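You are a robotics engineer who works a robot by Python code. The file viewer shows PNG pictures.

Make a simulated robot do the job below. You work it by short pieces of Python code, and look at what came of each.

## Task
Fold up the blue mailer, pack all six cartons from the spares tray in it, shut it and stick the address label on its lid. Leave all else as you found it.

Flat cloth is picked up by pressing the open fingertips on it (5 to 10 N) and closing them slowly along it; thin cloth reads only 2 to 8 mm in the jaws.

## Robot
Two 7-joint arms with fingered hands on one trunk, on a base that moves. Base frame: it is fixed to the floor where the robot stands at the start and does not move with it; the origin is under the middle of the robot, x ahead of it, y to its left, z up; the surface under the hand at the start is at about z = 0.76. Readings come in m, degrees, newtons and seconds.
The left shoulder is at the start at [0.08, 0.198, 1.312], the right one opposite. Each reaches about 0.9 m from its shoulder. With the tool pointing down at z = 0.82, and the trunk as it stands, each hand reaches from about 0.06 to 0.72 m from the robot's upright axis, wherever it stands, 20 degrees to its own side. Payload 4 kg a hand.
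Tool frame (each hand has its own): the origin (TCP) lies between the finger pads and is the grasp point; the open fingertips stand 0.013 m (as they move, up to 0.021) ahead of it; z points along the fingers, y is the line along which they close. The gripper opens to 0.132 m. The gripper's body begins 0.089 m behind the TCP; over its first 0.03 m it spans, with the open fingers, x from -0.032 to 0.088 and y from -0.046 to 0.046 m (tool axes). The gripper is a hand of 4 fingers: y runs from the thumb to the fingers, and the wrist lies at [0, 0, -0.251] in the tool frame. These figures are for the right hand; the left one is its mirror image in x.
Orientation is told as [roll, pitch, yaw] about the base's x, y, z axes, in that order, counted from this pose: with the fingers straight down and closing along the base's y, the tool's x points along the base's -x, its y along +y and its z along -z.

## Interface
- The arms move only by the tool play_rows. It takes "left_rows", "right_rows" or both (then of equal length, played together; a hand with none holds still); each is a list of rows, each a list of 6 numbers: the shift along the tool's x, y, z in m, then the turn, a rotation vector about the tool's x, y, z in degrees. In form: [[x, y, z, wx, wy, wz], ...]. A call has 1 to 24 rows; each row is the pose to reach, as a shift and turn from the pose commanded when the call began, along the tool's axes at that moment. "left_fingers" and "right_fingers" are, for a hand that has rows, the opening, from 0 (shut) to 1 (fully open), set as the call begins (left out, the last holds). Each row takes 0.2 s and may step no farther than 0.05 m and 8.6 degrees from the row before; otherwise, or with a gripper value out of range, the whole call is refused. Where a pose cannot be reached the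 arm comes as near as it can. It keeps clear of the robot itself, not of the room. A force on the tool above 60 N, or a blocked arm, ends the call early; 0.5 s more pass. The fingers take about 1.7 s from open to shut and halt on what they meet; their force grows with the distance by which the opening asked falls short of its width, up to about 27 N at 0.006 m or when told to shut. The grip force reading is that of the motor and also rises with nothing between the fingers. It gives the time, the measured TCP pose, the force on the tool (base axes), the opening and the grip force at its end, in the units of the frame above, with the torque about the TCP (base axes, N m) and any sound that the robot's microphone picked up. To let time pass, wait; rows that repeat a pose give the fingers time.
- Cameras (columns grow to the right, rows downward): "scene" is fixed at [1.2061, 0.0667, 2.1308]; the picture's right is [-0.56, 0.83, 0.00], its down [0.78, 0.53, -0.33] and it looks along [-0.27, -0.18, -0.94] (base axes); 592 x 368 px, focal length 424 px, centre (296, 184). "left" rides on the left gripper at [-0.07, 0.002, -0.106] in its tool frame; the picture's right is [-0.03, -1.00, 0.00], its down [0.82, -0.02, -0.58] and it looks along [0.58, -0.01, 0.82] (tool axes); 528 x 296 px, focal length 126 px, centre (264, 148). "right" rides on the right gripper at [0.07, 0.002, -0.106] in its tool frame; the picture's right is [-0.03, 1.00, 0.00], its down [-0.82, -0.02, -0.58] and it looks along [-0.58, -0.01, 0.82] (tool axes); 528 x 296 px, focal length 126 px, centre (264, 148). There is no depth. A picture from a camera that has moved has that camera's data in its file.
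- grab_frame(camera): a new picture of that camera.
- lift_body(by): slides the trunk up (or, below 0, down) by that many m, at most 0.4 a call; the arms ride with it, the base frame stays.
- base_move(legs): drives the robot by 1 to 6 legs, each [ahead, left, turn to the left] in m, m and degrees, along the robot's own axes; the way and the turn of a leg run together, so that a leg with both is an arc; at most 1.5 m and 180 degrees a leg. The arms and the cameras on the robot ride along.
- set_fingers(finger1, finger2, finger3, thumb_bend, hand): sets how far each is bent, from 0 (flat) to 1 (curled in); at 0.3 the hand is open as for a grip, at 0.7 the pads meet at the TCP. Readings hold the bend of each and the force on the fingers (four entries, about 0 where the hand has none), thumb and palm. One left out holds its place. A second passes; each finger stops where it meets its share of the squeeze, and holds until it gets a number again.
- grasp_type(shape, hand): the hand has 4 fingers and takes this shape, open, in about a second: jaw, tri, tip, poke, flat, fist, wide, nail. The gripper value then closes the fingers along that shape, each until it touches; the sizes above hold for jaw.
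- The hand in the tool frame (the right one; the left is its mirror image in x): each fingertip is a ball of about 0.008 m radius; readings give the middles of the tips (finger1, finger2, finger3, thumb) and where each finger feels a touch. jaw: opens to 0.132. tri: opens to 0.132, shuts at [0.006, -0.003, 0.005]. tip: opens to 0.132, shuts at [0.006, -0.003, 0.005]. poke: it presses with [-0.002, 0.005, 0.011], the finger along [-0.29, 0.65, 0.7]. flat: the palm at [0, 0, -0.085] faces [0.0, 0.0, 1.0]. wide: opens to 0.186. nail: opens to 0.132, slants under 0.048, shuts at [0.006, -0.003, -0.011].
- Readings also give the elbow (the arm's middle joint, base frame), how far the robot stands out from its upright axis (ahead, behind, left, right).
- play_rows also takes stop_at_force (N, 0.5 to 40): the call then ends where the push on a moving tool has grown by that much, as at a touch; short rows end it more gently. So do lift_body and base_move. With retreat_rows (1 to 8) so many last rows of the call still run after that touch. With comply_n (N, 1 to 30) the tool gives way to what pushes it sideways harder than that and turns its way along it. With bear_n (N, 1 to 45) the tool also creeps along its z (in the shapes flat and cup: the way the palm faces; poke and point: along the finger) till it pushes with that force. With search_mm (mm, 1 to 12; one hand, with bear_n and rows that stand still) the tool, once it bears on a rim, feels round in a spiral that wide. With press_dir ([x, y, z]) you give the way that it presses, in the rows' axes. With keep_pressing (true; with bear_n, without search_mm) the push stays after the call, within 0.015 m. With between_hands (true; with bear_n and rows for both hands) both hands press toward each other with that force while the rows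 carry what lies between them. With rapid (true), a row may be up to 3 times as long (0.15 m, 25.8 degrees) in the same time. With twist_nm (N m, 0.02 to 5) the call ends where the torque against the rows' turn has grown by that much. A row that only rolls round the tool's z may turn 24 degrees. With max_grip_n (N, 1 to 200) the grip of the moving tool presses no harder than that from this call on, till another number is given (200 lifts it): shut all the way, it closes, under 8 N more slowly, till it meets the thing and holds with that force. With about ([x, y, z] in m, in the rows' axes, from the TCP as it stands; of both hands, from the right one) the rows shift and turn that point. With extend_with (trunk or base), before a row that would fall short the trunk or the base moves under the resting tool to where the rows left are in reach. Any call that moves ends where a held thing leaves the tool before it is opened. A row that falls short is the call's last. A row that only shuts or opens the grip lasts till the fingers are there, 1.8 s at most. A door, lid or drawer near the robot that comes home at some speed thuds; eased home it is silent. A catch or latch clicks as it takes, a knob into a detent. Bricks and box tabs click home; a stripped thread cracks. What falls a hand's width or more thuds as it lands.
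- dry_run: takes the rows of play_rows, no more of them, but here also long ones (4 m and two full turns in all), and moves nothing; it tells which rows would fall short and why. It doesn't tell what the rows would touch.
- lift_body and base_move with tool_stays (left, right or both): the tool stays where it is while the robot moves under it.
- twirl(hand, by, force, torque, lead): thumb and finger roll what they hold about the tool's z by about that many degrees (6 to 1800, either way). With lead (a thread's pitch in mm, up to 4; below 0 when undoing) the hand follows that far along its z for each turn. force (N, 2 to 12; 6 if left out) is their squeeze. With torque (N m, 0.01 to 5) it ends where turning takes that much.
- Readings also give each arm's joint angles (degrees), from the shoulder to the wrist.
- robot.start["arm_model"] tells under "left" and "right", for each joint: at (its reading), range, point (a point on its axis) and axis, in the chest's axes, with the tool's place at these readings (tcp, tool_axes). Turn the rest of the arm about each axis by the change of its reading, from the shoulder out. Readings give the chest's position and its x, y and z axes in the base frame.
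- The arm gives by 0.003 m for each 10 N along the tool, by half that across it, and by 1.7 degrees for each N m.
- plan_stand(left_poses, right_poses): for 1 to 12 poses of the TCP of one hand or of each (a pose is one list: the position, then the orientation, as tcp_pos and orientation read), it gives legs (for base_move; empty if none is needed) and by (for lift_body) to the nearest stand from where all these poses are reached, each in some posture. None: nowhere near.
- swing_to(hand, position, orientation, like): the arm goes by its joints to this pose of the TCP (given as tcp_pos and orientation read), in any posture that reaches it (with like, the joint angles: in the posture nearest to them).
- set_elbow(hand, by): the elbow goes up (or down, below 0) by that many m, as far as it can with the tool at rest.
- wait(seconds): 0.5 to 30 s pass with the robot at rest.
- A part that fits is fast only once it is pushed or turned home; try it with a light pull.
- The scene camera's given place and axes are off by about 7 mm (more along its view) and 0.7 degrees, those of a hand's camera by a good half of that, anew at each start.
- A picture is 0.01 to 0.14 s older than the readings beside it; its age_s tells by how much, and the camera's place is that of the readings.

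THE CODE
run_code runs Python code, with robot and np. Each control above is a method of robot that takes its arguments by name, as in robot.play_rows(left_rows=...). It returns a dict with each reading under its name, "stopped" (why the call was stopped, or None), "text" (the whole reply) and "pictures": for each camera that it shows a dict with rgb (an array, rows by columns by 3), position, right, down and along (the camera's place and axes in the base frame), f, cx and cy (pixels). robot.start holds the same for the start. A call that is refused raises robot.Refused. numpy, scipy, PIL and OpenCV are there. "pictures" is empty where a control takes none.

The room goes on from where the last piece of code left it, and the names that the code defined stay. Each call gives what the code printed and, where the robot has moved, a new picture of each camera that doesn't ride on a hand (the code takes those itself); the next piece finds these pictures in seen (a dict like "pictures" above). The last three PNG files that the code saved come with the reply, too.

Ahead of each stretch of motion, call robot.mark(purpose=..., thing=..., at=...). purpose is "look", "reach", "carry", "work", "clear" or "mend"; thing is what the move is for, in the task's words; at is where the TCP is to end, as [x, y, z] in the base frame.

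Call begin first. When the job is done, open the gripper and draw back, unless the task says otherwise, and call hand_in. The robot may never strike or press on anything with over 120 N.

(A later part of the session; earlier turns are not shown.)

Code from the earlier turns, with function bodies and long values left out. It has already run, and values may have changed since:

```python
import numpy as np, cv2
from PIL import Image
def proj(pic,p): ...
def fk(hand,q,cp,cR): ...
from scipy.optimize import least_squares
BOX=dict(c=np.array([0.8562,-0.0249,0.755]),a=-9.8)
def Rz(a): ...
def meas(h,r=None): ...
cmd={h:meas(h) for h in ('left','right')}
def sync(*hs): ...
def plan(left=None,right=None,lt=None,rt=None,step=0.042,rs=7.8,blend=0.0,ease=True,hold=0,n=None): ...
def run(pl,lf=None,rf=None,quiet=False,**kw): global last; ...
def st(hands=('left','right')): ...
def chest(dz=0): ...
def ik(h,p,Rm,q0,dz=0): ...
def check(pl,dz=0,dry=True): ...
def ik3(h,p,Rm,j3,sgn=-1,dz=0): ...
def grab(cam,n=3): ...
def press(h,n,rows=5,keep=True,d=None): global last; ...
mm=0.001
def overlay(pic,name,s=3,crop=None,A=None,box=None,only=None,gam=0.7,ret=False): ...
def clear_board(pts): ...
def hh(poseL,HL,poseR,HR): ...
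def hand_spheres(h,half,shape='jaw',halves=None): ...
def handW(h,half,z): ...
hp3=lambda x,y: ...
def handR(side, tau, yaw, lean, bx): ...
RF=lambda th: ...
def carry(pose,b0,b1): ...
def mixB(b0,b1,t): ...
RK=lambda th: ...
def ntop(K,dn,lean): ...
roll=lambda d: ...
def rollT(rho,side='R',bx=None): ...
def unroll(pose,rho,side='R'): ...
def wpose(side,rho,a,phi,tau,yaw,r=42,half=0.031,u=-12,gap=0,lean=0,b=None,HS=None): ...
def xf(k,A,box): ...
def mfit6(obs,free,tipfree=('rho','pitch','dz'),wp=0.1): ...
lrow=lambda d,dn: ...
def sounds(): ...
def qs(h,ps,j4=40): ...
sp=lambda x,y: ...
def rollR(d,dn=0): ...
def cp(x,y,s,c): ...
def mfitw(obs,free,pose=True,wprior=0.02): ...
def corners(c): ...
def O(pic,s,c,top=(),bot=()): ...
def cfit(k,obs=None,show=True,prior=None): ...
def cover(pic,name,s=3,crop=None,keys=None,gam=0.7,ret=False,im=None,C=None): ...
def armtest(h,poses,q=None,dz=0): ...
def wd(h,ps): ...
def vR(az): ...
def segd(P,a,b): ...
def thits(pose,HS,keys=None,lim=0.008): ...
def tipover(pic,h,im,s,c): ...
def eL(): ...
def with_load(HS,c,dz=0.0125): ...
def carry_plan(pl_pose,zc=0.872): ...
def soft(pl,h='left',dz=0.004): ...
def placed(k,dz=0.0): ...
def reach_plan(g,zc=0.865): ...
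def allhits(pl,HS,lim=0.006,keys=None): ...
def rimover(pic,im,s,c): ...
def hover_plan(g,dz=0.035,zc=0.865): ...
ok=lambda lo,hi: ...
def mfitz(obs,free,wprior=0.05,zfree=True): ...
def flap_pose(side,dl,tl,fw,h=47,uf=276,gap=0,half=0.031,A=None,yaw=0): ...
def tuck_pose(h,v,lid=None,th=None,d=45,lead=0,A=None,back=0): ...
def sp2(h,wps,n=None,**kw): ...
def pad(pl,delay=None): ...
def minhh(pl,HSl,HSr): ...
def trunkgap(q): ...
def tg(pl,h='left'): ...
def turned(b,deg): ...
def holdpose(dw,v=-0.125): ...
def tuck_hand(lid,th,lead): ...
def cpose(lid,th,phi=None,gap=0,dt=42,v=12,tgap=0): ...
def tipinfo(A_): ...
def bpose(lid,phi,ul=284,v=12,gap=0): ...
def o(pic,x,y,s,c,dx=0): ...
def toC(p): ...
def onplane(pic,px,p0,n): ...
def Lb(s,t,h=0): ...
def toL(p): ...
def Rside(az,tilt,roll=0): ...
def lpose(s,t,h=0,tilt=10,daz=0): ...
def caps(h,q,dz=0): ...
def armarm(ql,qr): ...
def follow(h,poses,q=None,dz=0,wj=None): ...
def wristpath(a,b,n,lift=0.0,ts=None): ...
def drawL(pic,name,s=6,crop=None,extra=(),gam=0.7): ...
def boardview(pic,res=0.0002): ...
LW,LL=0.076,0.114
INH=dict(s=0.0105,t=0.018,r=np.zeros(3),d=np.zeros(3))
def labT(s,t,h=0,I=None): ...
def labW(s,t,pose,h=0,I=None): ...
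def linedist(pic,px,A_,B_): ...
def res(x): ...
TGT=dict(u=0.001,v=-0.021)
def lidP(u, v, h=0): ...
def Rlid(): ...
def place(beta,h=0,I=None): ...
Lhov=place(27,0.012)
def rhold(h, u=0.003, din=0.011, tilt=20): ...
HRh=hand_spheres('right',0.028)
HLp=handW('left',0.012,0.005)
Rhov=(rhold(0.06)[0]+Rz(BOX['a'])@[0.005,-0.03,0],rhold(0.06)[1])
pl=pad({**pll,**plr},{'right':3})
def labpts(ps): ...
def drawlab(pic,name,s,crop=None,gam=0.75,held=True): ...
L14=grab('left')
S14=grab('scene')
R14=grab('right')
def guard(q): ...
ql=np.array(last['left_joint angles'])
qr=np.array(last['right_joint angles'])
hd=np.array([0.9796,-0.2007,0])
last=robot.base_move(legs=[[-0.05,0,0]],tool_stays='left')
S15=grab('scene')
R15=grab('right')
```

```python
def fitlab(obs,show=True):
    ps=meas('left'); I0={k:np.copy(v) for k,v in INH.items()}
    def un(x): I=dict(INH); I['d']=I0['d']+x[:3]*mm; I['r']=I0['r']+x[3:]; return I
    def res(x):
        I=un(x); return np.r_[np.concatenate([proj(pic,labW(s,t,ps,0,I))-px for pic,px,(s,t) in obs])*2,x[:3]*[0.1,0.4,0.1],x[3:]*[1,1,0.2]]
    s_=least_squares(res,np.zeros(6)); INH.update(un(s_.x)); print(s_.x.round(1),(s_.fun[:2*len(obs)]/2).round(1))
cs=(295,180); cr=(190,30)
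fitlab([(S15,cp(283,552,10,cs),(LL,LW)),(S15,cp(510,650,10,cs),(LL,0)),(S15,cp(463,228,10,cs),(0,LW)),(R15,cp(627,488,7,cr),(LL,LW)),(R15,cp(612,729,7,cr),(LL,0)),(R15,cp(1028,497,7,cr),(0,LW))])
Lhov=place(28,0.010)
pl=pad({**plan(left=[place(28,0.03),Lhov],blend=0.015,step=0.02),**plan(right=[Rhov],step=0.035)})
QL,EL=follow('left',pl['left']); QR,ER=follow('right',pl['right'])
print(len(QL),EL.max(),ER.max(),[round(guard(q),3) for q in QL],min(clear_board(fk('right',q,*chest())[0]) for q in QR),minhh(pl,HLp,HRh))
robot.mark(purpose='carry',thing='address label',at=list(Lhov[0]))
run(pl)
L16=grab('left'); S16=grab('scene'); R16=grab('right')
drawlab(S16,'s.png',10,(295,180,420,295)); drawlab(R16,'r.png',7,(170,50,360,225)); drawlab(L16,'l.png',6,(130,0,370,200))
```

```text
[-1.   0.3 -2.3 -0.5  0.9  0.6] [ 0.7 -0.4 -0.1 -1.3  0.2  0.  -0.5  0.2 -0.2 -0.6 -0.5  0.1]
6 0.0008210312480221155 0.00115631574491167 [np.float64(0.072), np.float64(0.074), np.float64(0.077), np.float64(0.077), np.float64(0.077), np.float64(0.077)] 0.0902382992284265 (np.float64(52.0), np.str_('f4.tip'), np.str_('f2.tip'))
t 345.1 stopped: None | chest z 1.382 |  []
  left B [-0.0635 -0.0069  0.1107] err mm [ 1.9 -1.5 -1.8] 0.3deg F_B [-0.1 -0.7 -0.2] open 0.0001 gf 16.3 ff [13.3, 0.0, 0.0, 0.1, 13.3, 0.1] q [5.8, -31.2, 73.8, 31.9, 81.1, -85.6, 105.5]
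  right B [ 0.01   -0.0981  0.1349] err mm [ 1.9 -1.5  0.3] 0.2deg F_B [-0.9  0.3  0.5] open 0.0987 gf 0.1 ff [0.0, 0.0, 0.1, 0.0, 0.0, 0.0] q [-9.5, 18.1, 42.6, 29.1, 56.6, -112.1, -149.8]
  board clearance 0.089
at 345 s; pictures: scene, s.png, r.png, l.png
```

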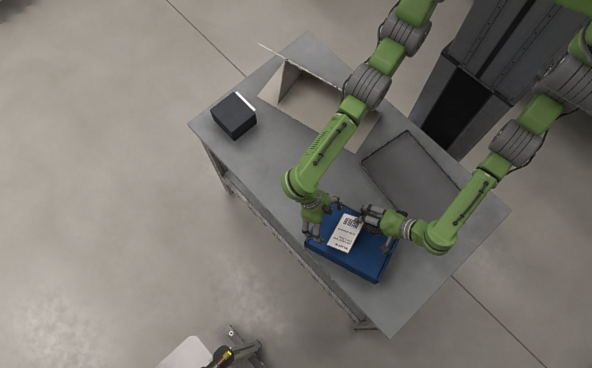

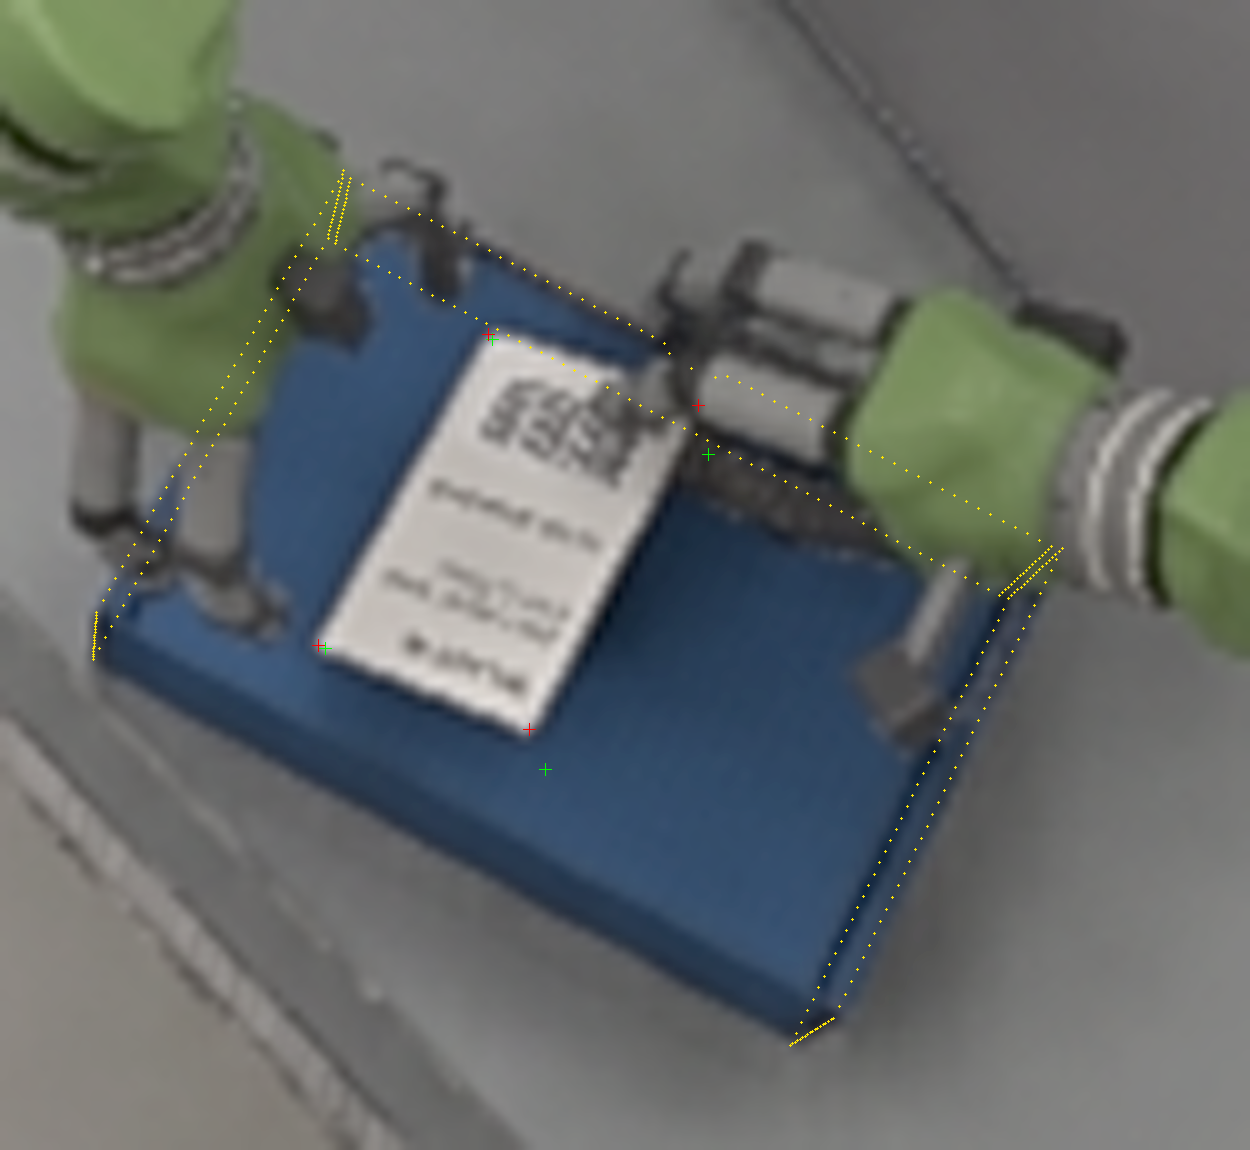

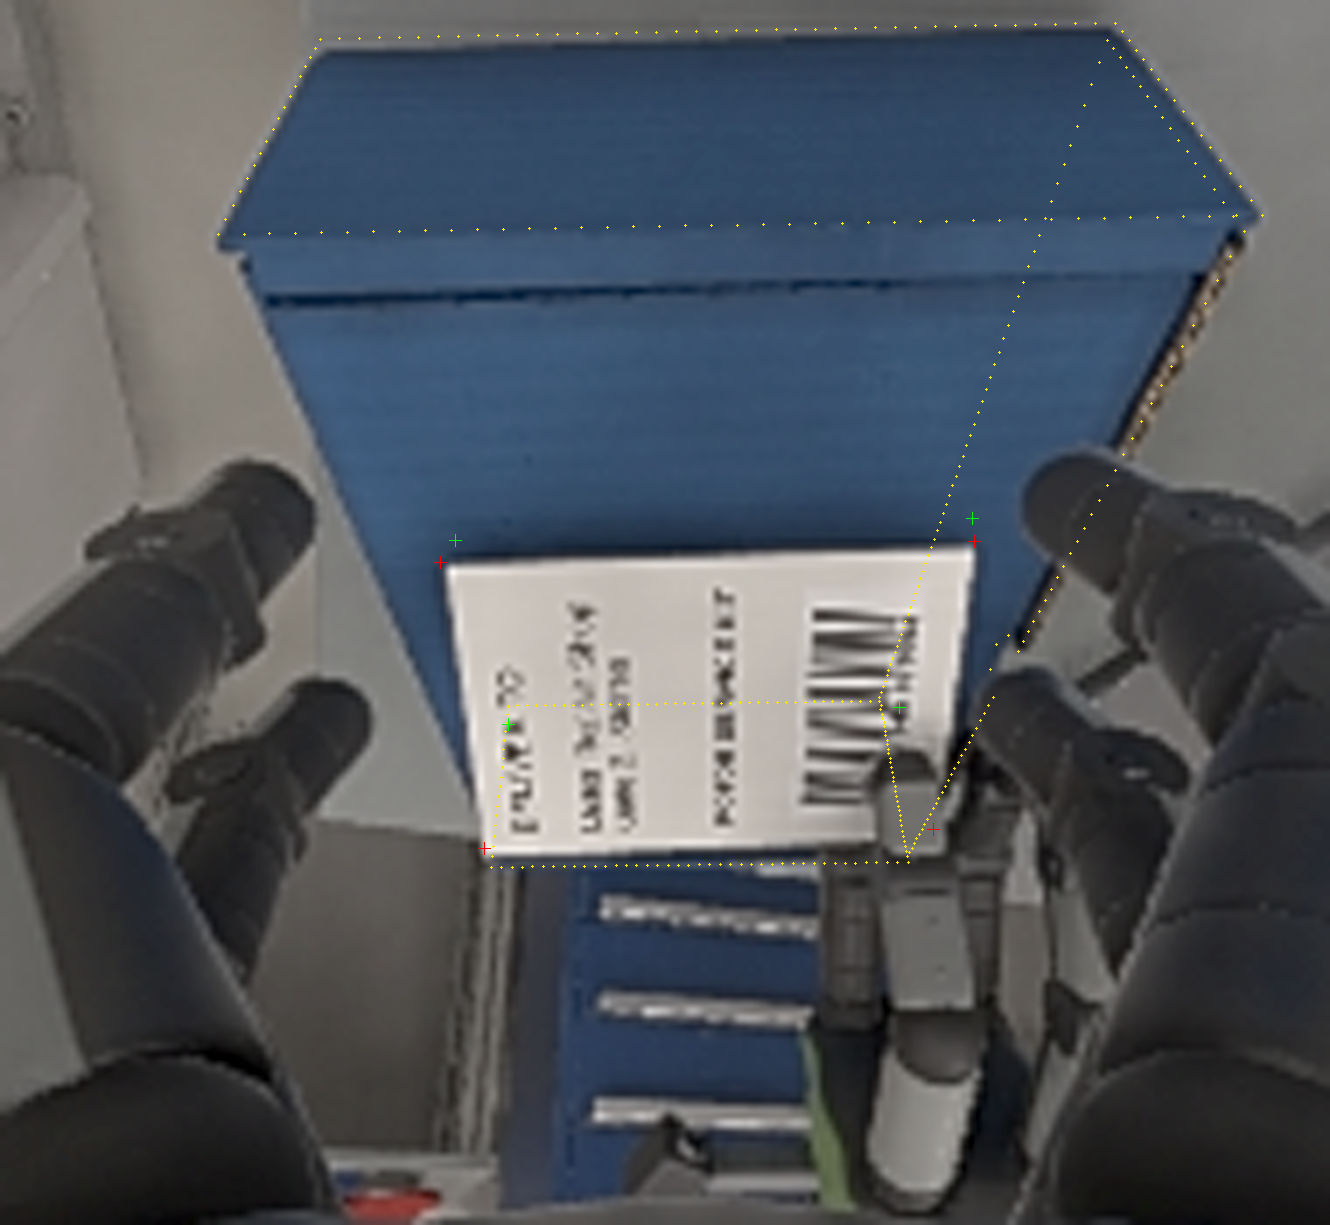

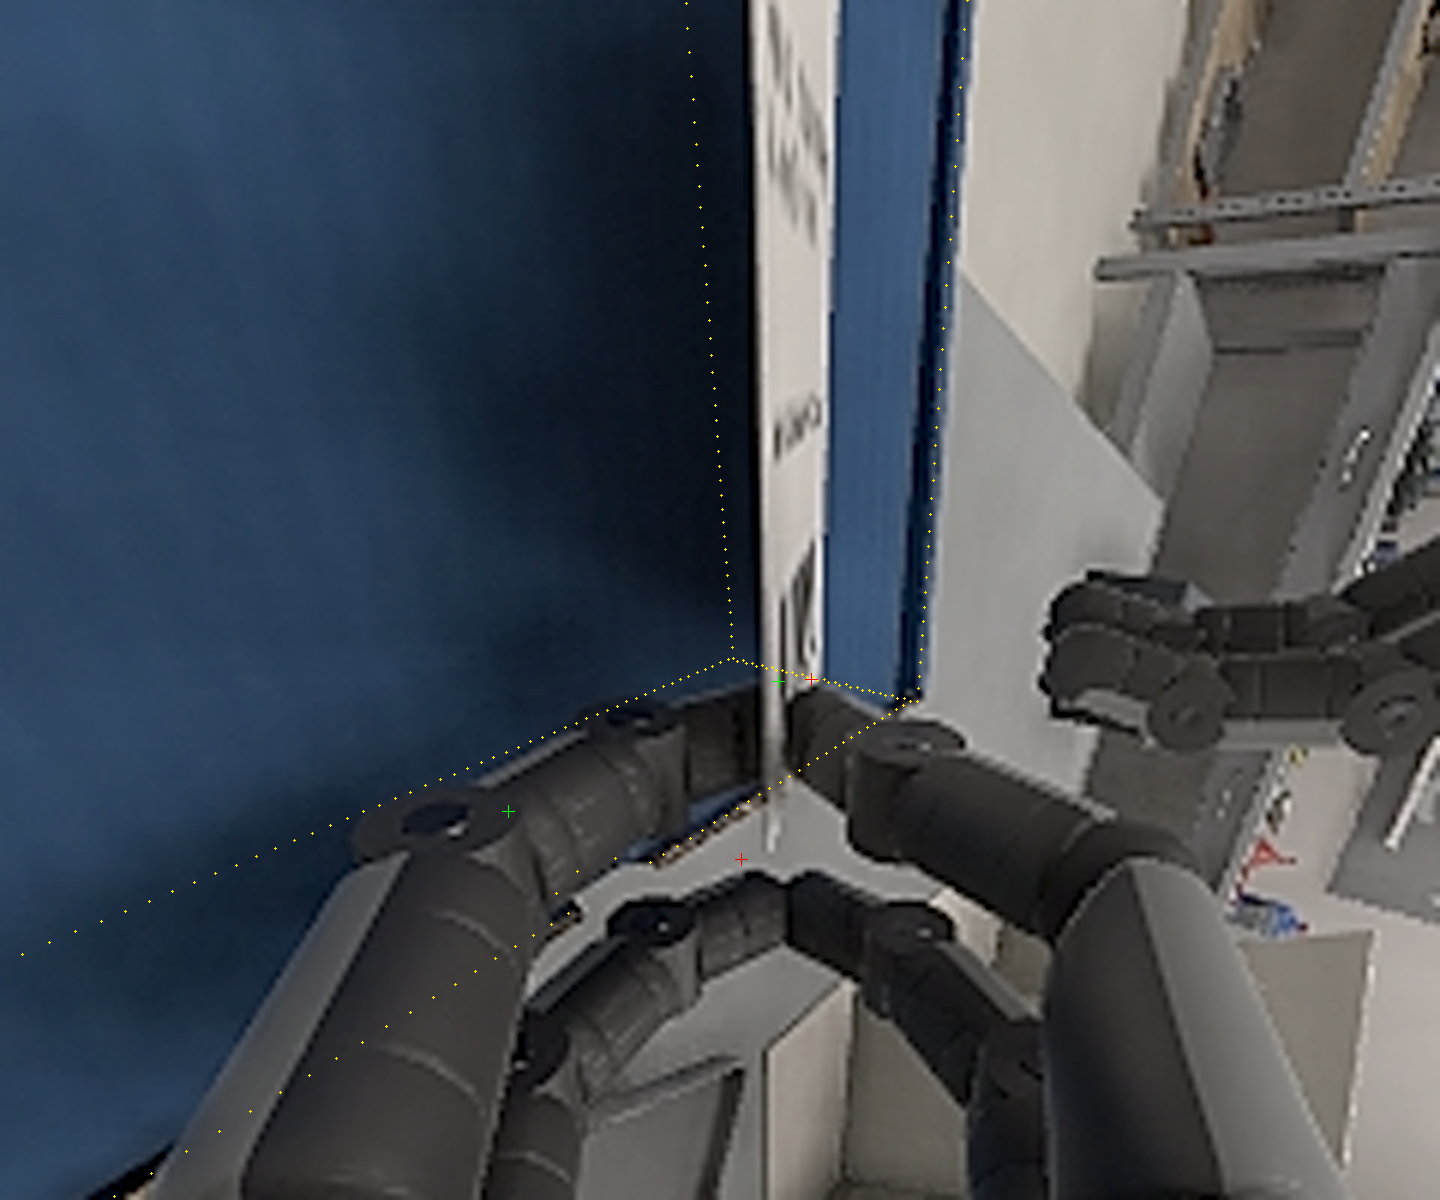

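```python
errL=meas('left')[0]-cmd['left'][0]; errR=meas('right')[0]-cmd['right'][0]
Lset=(place(28,0.0)[0]-errL*0.8,place(28,0)[1])
Rh1=rhold(0.034,u=0.006); Rh2=rhold(0.0185,u=0.006); Rh1=(Rh1[0]+Rz(BOX['a'])@[0,-0.004,0]-errR*0.8,Rh1[1]); Rh2=(Rh2[0]-errR*0.8,Rh2[1])
pl=pad({**plan(left=[Lset],n=3),**plan(right=[Rh1,Rh2],blend=0.008,n=6)})
print(minhh(pl,HLp,hand_spheres('right',0.045)),minhh(pl,HLp,HRh)); check(pl,dry=False)
robot.mark(purpose='carry',thing='address label',at=list(Lset[0]))
run(pl,rf=0.04/0.132)
print(last['left_touch'],last['right_touch'],sounds())
def tipsLid(h):
    p,Rm=meas(h); return np.array([(Rlid().T@(p+Rm@np.array(t)-lidP(0,0)))*1000 for t in last[h+'_fingertips']]).round(1).tolist()
print(tipsLid('left')); print(tipsLid('right'))
L17=grab('left'); S17=grab('scene'); R17=grab('right')
drawlab(S17,'s.png',10,(295,180,420,295)); drawlab(R17,'r.png',7,(170,50,360,225)); drawlab(L17,'l.png',6,(130,0,370,200))
```

```text
(np.float64(18.2), np.str_('f4.tip'), np.str_('f2.d')) (np.float64(22.5), np.str_('f4.tip'), np.str_('f2.d'))
left 6 rows; ik err [0.    0.    0.277] q end [  6. -31.  73.  32.  81. -85. 104.]
right 6 rows; ik err [0.001 0.    0.075] q end [ -13.   20.   36.   29.   52. -103. -153.]
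t 346.8 stopped: None | chest z 1.3821 |  []
  left B [-0.0662 -0.006   0.1029] err mm [ 0.6 -1.7 -1.1] 0.3deg F_B [ 0.1 -0.1  0.8] open 0.0001 gf 15.7 ff [13.2, 0.1, 0.0, 0.0, 13.4, 0.1] q [6.0, -30.7, 72.4, 31.5, 81.2, -84.9, 104.0]
  right B [ 0.0055 -0.0667  0.0957] err mm [ 0.9 -1.3  2.7] 0.3deg F_B [ 2.4 -1.3  2.5] open 0.0384 gf 0.0 ff [0.0, 0.1, 0.1, 0.0, 2.7, 0.0] q [-12.9, 18.8, 36.5, 29.5, 52.6, -103.8, -152.5]
  board clearance 0.074
[[-0.0181, -0.0001, 0.0042], None, None, [-0.0182, -0.0007, 0.005]] [None, None, None, [0.0236, -0.0293, 0.0127]] []
[[-47.6, -6.6, 21.4], [-83.6, -6.2, 22.9], [-84.0, -12.3, 31.0], [-46.5, -12.7, 31.7]]
[[-15.8, -82.7, 10.2], [-15.5, -49.7, 23.5], [28.2, -48.7, 20.6], [31.9, -83.0, 8.4]]
at 347 s; pictures: scene, s.png, r.png, l.png
```

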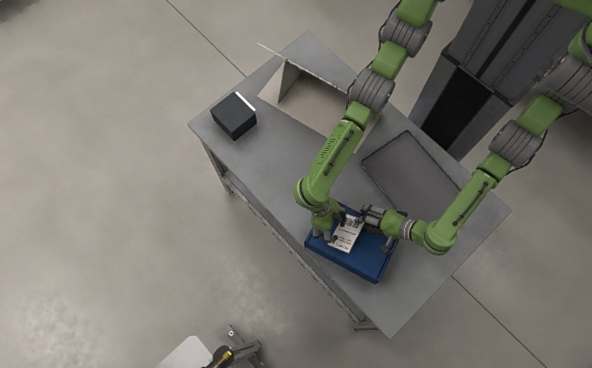

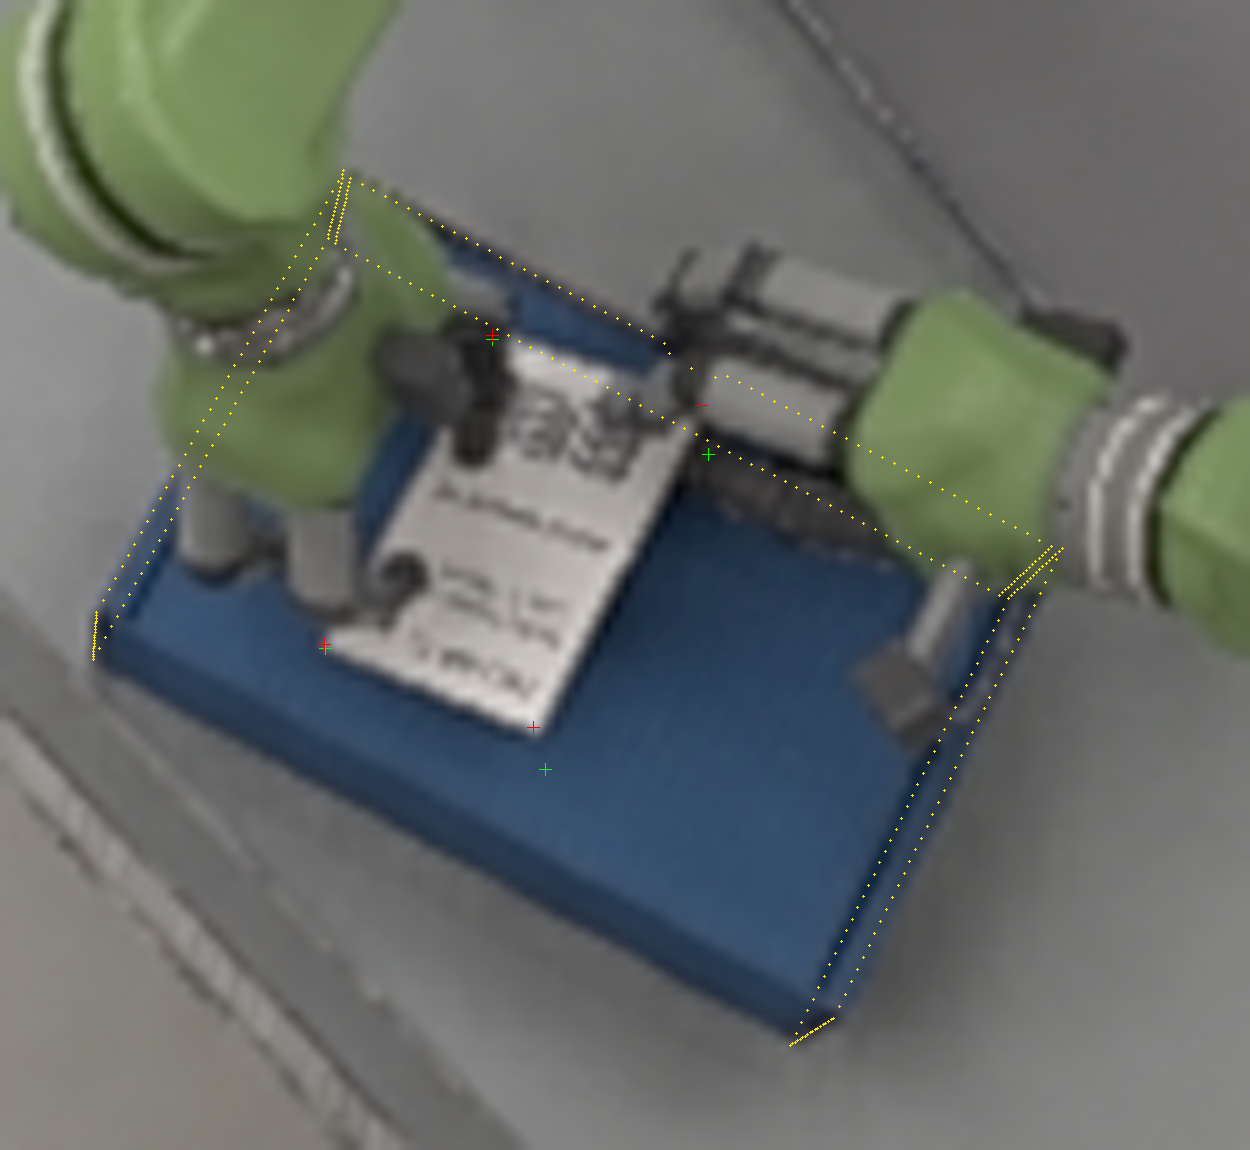

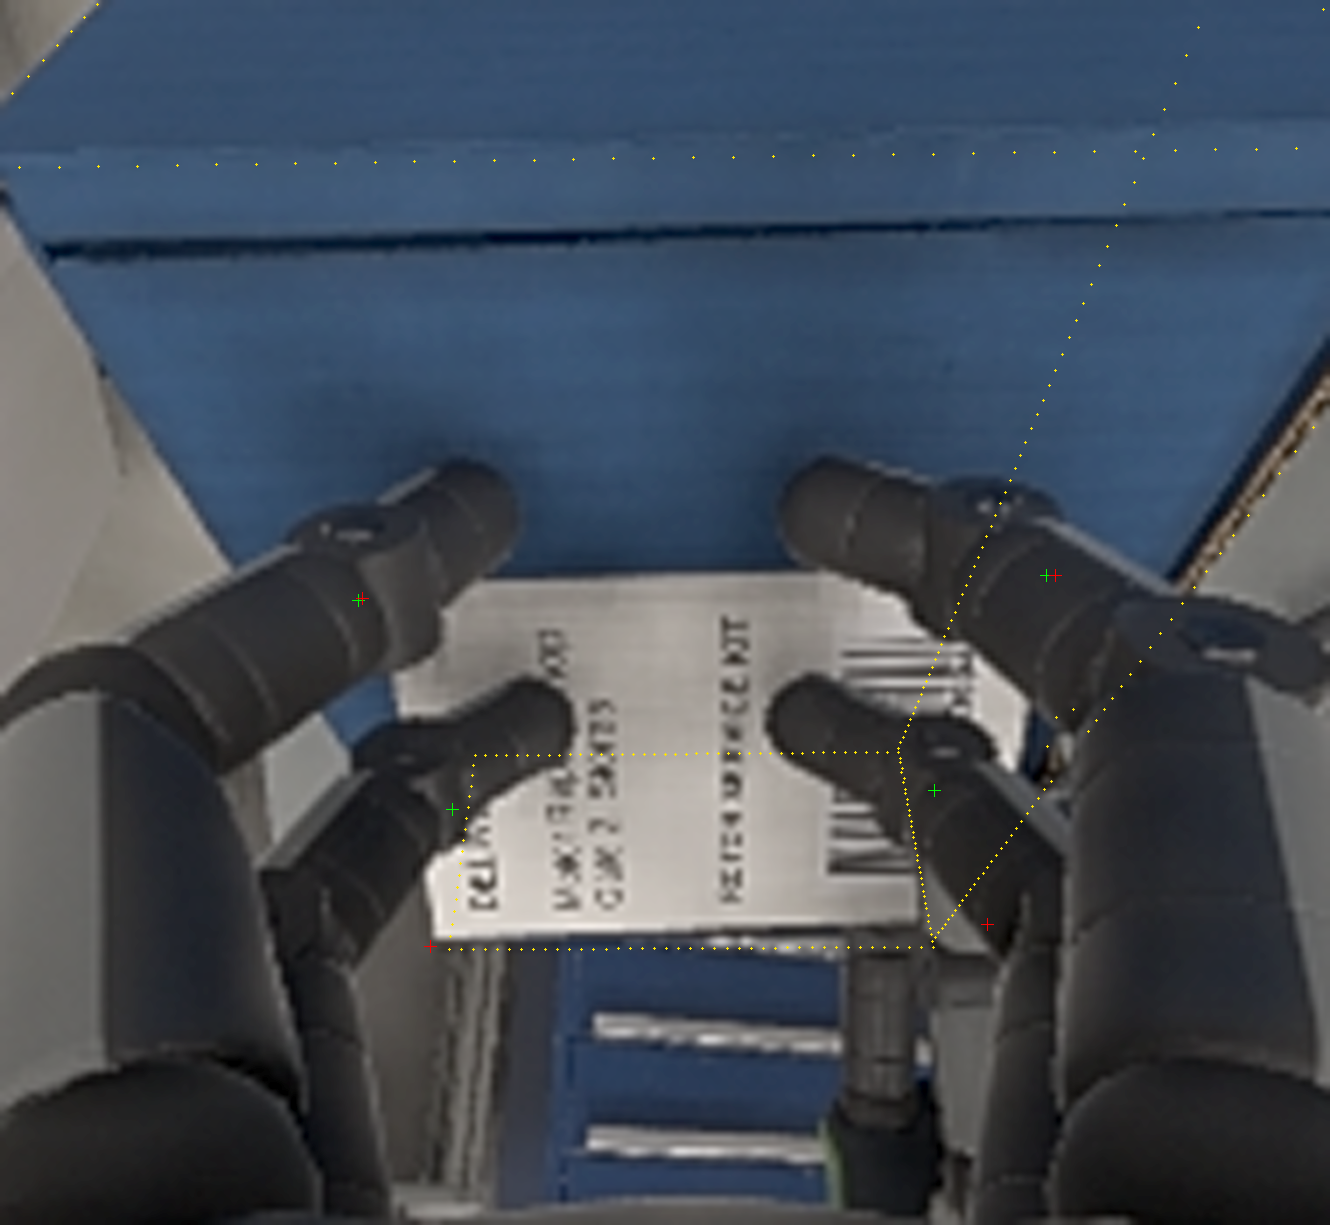

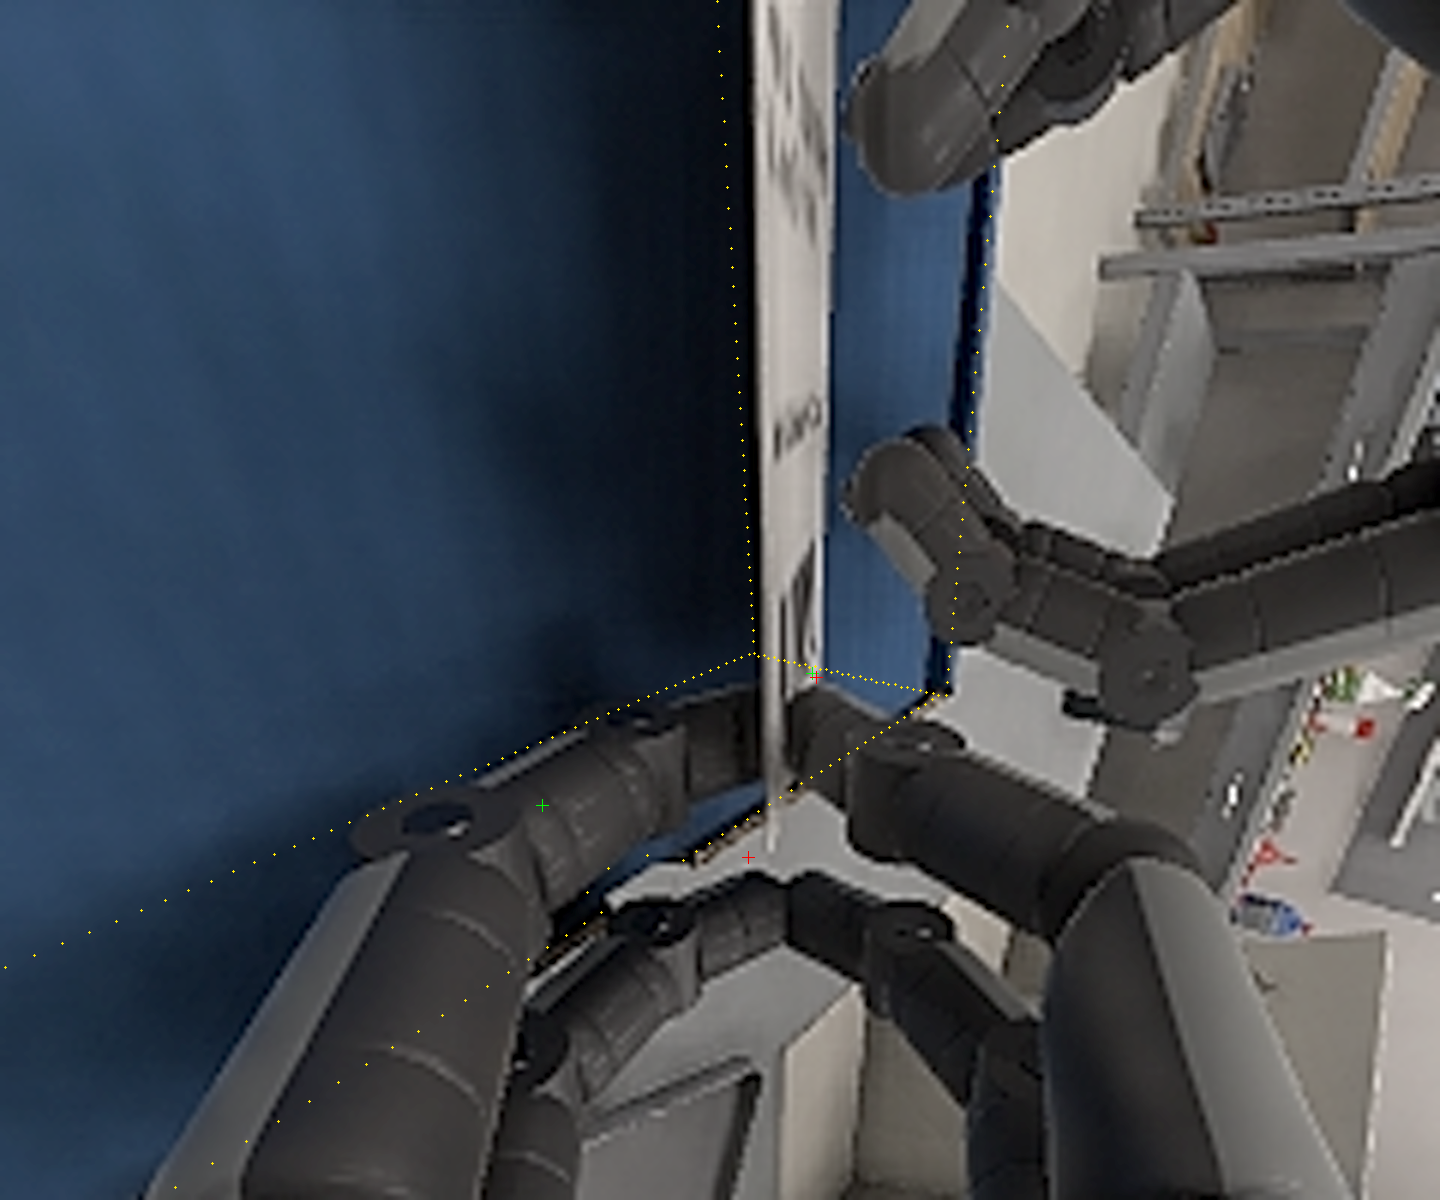

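```python
HLo=handW('left',0.013,0.005)
for tilt in (3,0,-2):
    for u in (0.006,0.016):
        ps=rhold(0.0146,u=u,tilt=tilt); q,e,_=ik('right',*ps,np.array(last['right_joint angles']))
        print(tilt,u,hh(meas('left'),HLo,ps,hand_spheres('right',0.026)),q.round(0),round(e,1),'stand %.3f'%clear_board(fk('right',q,*chest())[0]),'reach %.3f'%np.linalg.norm(fk('right',q,*chest())[0][5]-fk('right',q,*chest())[0][1]))
```

```text
3 0.006 (np.float64(16.5), np.str_('f4.tip'), np.str_('f2.m')) [ -21.   19.   37.   31.   36. -105. -142.] 0.0 stand 0.078 reach 0.586
3 0.016 (np.float64(21.0), np.str_('f4.d'), np.str_('f2.m')) [ -21.   23.   34.   29.   35. -103. -143.] 0.0 stand 0.087 reach 0.594
0 0.006 (np.float64(15.1), np.str_('f4.d'), np.str_('f2.m')) [ -22.   19.   37.   31.   33. -105. -141.] 0.0 stand 0.080 reach 0.586
0 0.016 (np.float64(18.6), np.str_('f4.m'), np.str_('f2.p')) [ -22.   23.   34.   29.   33. -104. -141.] 0.0 stand 0.089 reach 0.595
-2 0.006 (np.float64(13.6), np.str_('f4.d'), np.str_('f2.m')) [ -23.   20.   37.   31.   31. -106. -139.] 0.0 stand 0.081 reach 0.587
-2 0.016 (np.float64(17.1), np.str_('f4.m'), np.str_('f2.p')) [ -23.   24.   34.   29.   31. -104. -140.] 0.0 stand 0.090 reach 0.596
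at 347 s; pictures: none, as the robot has not moved
```

```python
Rh3=rhold(0.0165,u=0.014,din=0.012,tilt=-1)
pl=plan(right=[rhold(0.021,u=0.010,din=0.011,tilt=9),Rh3],n=4)
robot.mark(purpose='reach',thing='address label',at=list(Rh3[0]))
run(pl); print(tipsLid('right'))
if not last['stopped']:
    robot.mark(purpose='work',thing='address label',at=list(rhold(0.014,u=0.014,din=0.012,tilt=-1)[0]))
    press('right',3,rows=4); st(('left',))
print(last['left_touch'],last['right_touch'],sounds())
print(tipsLid('left')); print(tipsLid('right'))
L18=grab('left'); S18=grab('scene'); R18=grab('right')
drawlab(S18,'s.png',10,(295,180,420,295)); drawlab(R18,'r.png',7,(170,50,360,225)); drawlab(L18,'l.png',6,(130,0,370,200))
```

```text
t 348.1 stopped: None | chest z 1.3812 |  []
  right B [ 0.0157 -0.0649  0.0992] err mm [ 1.7 -0.   0.9] 0.2deg F_B [ 1.  -0.4  1.5] open 0.0403 gf 0.1 ff [0.0, 0.0, 1.5, 0.0, 0.1, 0.0] q [-22.9, 21.9, 35.7, 28.9, 31.9, -104.6, -140.3]
  board clearance 0.087
[[-10.9, -83.6, 19.2], [-12.1, -46.7, 18.6], [43.4, -46.6, 16.3], [43.9, -84.8, 16.5]]
t 349.0 stopped: None | chest z 1.3822 |  []
  right B [ 0.0153 -0.0649  0.0987] err mm [0. 0. 0.] 0.0deg F_B [-0.5 -0.9  3.2] open 0.0406 gf 0.1 ff [0.0, 0.4, 3.1, 0.0, 0.0, 0.0] q [-22.9, 21.8, 35.7, 29.1, 31.9, -104.4, -140.5]
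  board clearance 0.087
t 349.0 stopped: None | chest z 1.3822 |  []
  left B [-0.0662 -0.0059  0.1028] err mm [ 0.7 -1.6 -1.2] 0.3deg F_B [ 0.2  1.4 -0.8] open 0.0001 gf 16.4 ff [14.1, 0.0, 0.1, 0.1, 13.1, 0.1] q [6.0, -30.6, 72.3, 31.5, 81.2, -84.9, 104.0]
[[-0.019, 0.0004, 0.0041], None, None, [-0.0183, -0.0009, 0.005]] [None, [-0.0234, 0.0281, 0.0143], [-0.0232, -0.0264, 0.014], None] []
[[-47.5, -6.5, 21.3], [-83.6, -6.1, 22.8], [-84.0, -12.2, 30.9], [-46.5, -12.6, 31.6]]
[[-11.3, -83.5, 18.6], [-12.5, -46.6, 18.1], [43.9, -47.2, 16.2], [43.5, -84.7, 16.0]]
at 349 s; pictures: scene, s.png, r.png, l.png
```

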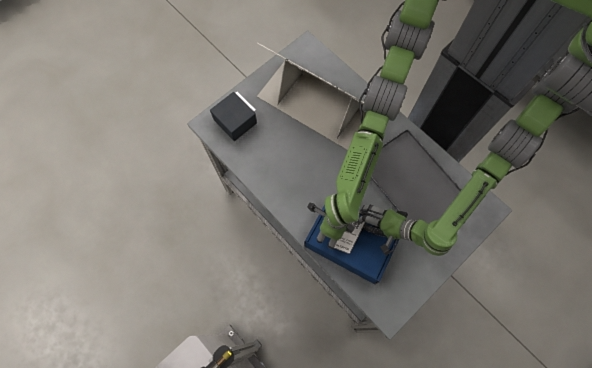

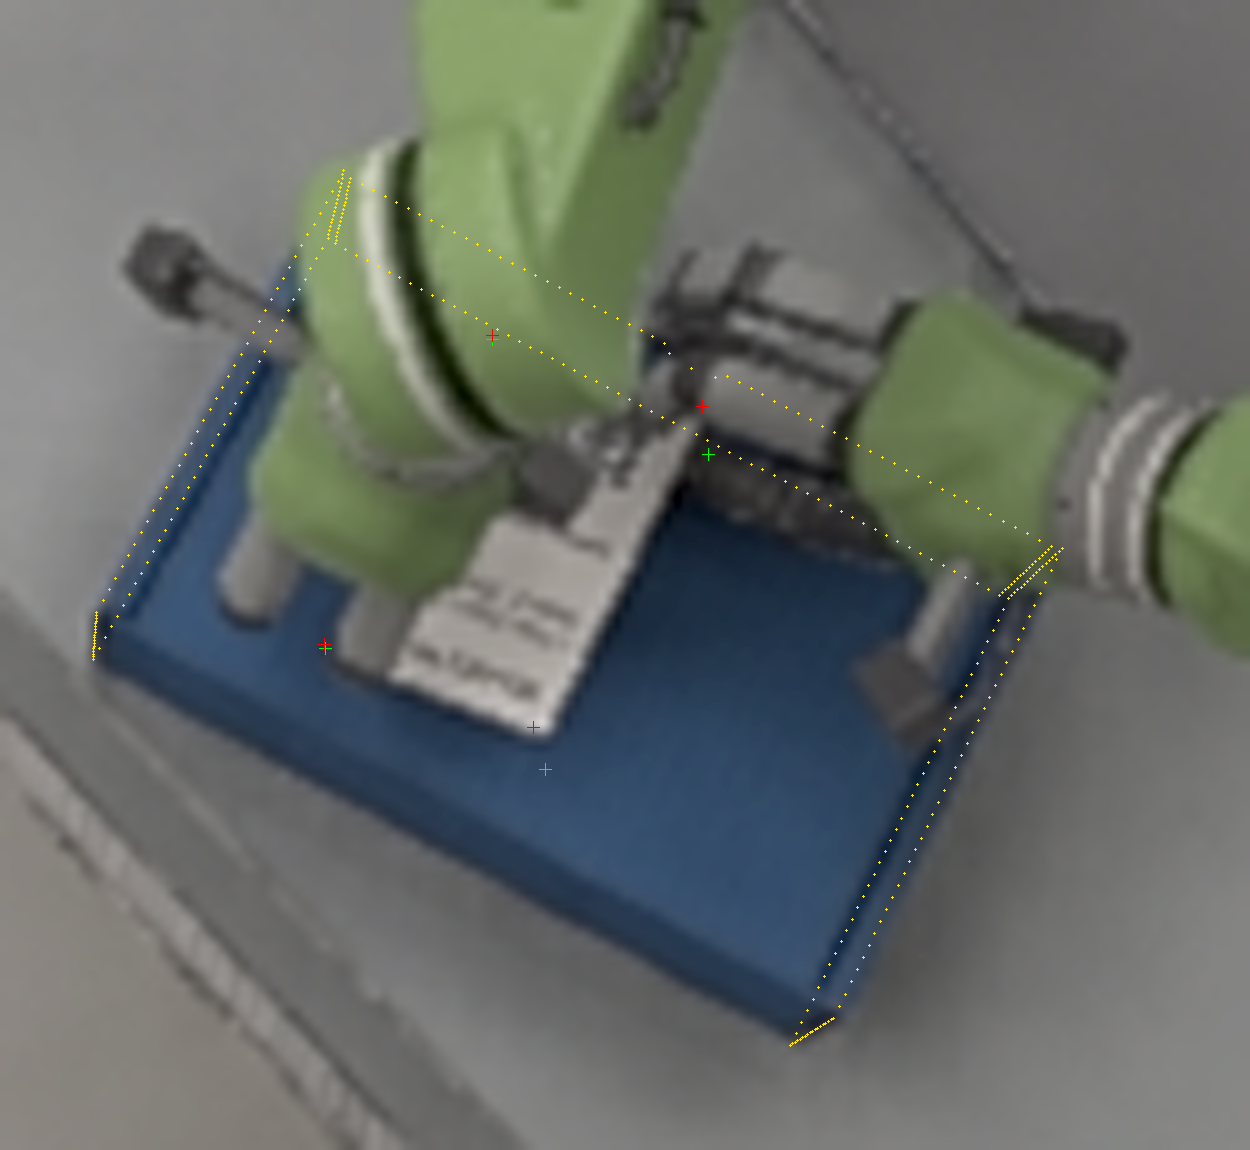

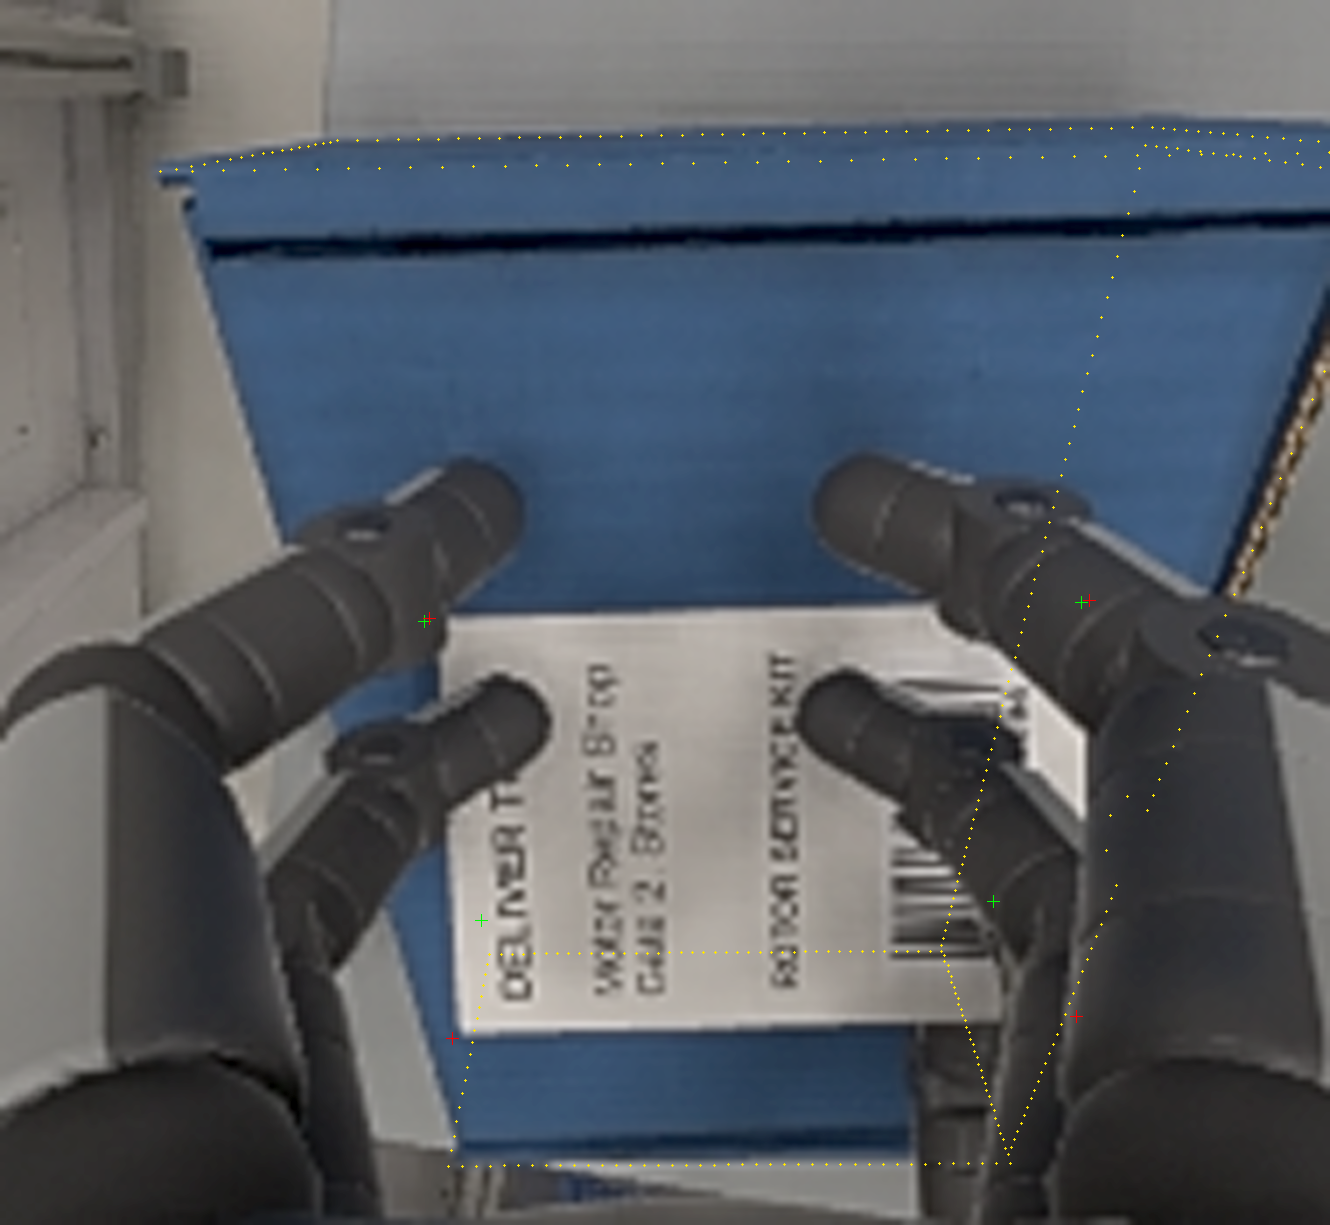

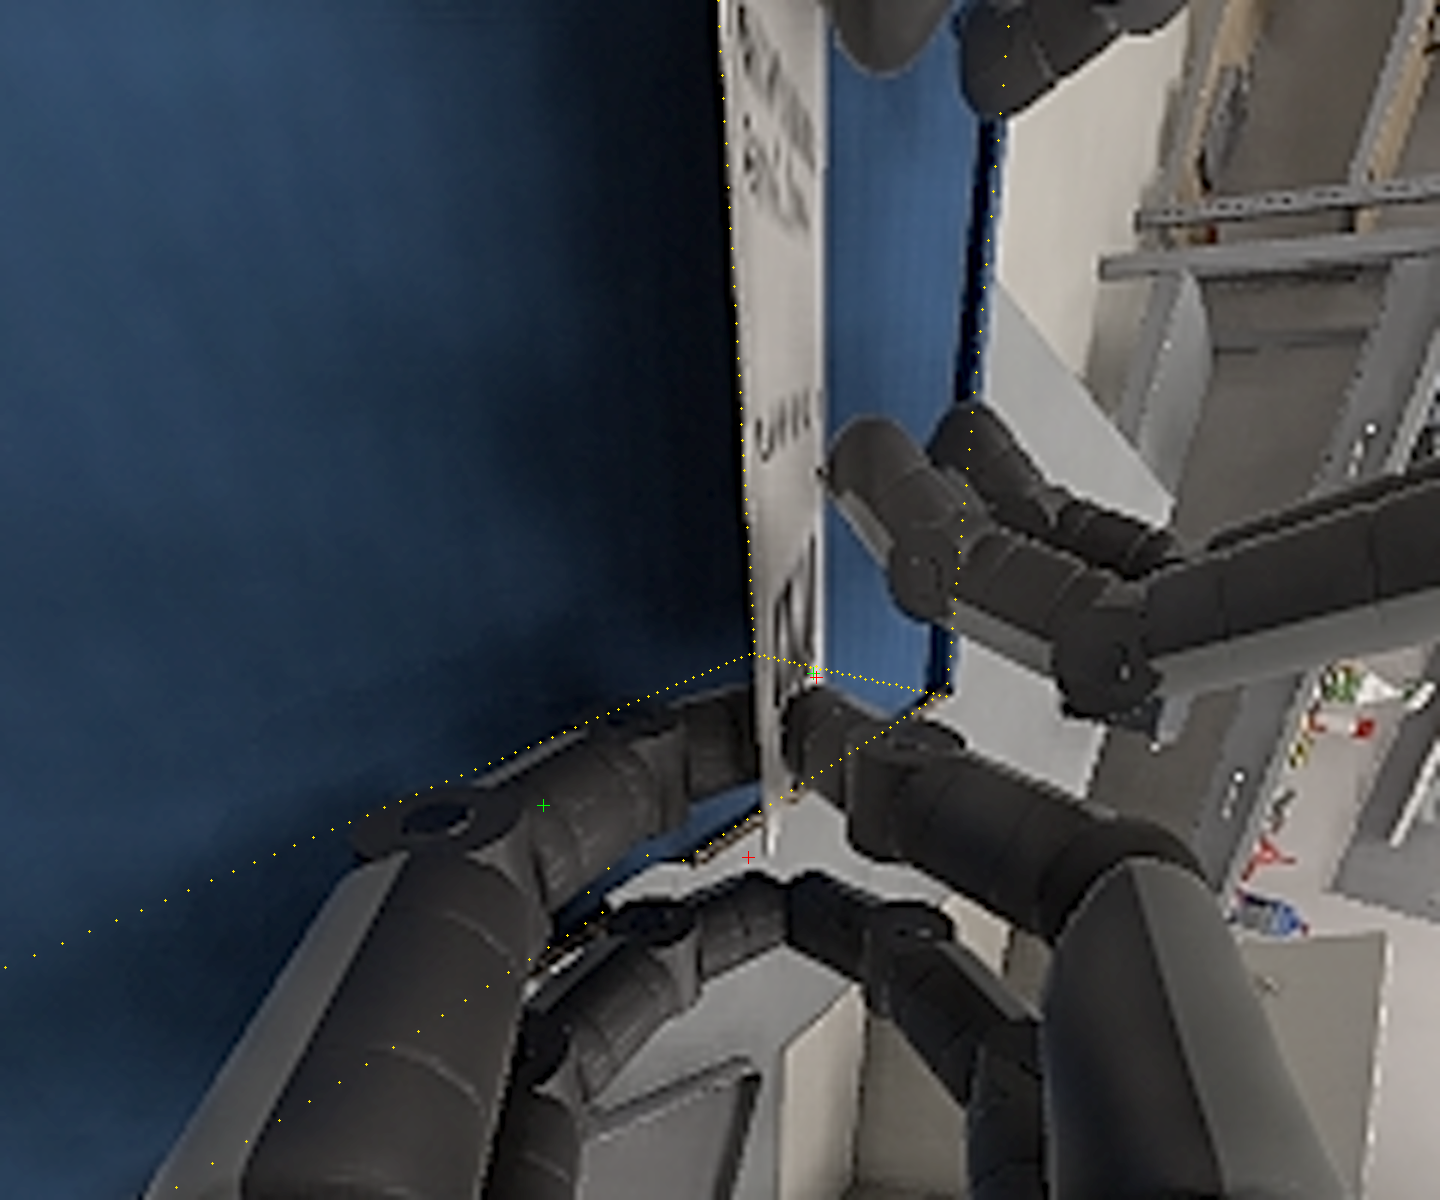

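```python
p,Rm=cmd['left']; ev=Rz(BOX['a'])@np.array([0,1.,0]); eu=Rz(BOX['a'])@np.array([1.,0,0])
ds=[0,0.002,0.005,0.009,0.013,0.017,0.021,0.025,0.030,0.036,0.042]
pl={'left':[(p+ev*d+[0,0,0 if d==0 else 0.0015],Rm) for d in ds]}
QL,_=follow('left',pl['left']); print([round(guard(q),3) for q in QL][-1])
robot.mark(purpose='clear',thing='address label',at=list(pl['left'][-1][0]))
run(pl,lf=0.008/0.186); st(('right',))
print(last['left_touch'],last['right_touch'],sounds())
print(tipsLid('left')); print(tipsLid('right'))
L19=grab('left'); S19=grab('scene'); R19=grab('right')
drawlab(S19,'s.png',10,(295,180,420,295),held=False); drawlab(R19,'r.png',7,(170,50,360,225),held=False); drawlab(L19,'l.png',6,(130,0,370,200),held=False)
```

```text
0.066
t 352.3 stopped: None | chest z 1.3822 |  []
  left B [-0.066   0.0369  0.1026] err mm [ 0.9 -0.8 -2.9] 0.4deg F_B [-0.9  0.7 -0.2] open 0.008 gf 0.1 ff [0.0, 0.0, 0.0, 0.1, 0.0, 0.0] q [13.3, -32.3, 73.8, 31.4, 83.1, -92.2, 102.5]
t 352.3 stopped: None | chest z 1.3822 |  []
  right B [ 0.0134 -0.0653  0.0937] err mm [-1.9 -0.3 -5. ] 0.3deg F_B [-0.4 -0.9 -0.5] open 0.0403 gf 0.1 ff [0.0, 0.1, 0.0, 0.0, 0.0, 0.0] q [-23.0, 22.3, 34.7, 28.7, 31.4, -103.6, -140.8]
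  board clearance 0.087
Traceback (most recent call last):
  File "code246", line 7, in <module>
    print(last['left_touch'],last['right_touch'],sounds())
          ~~~~^^^^^^^^^^^^^^
KeyError: 'left_touch'
at 352 s; pictures: scene
```

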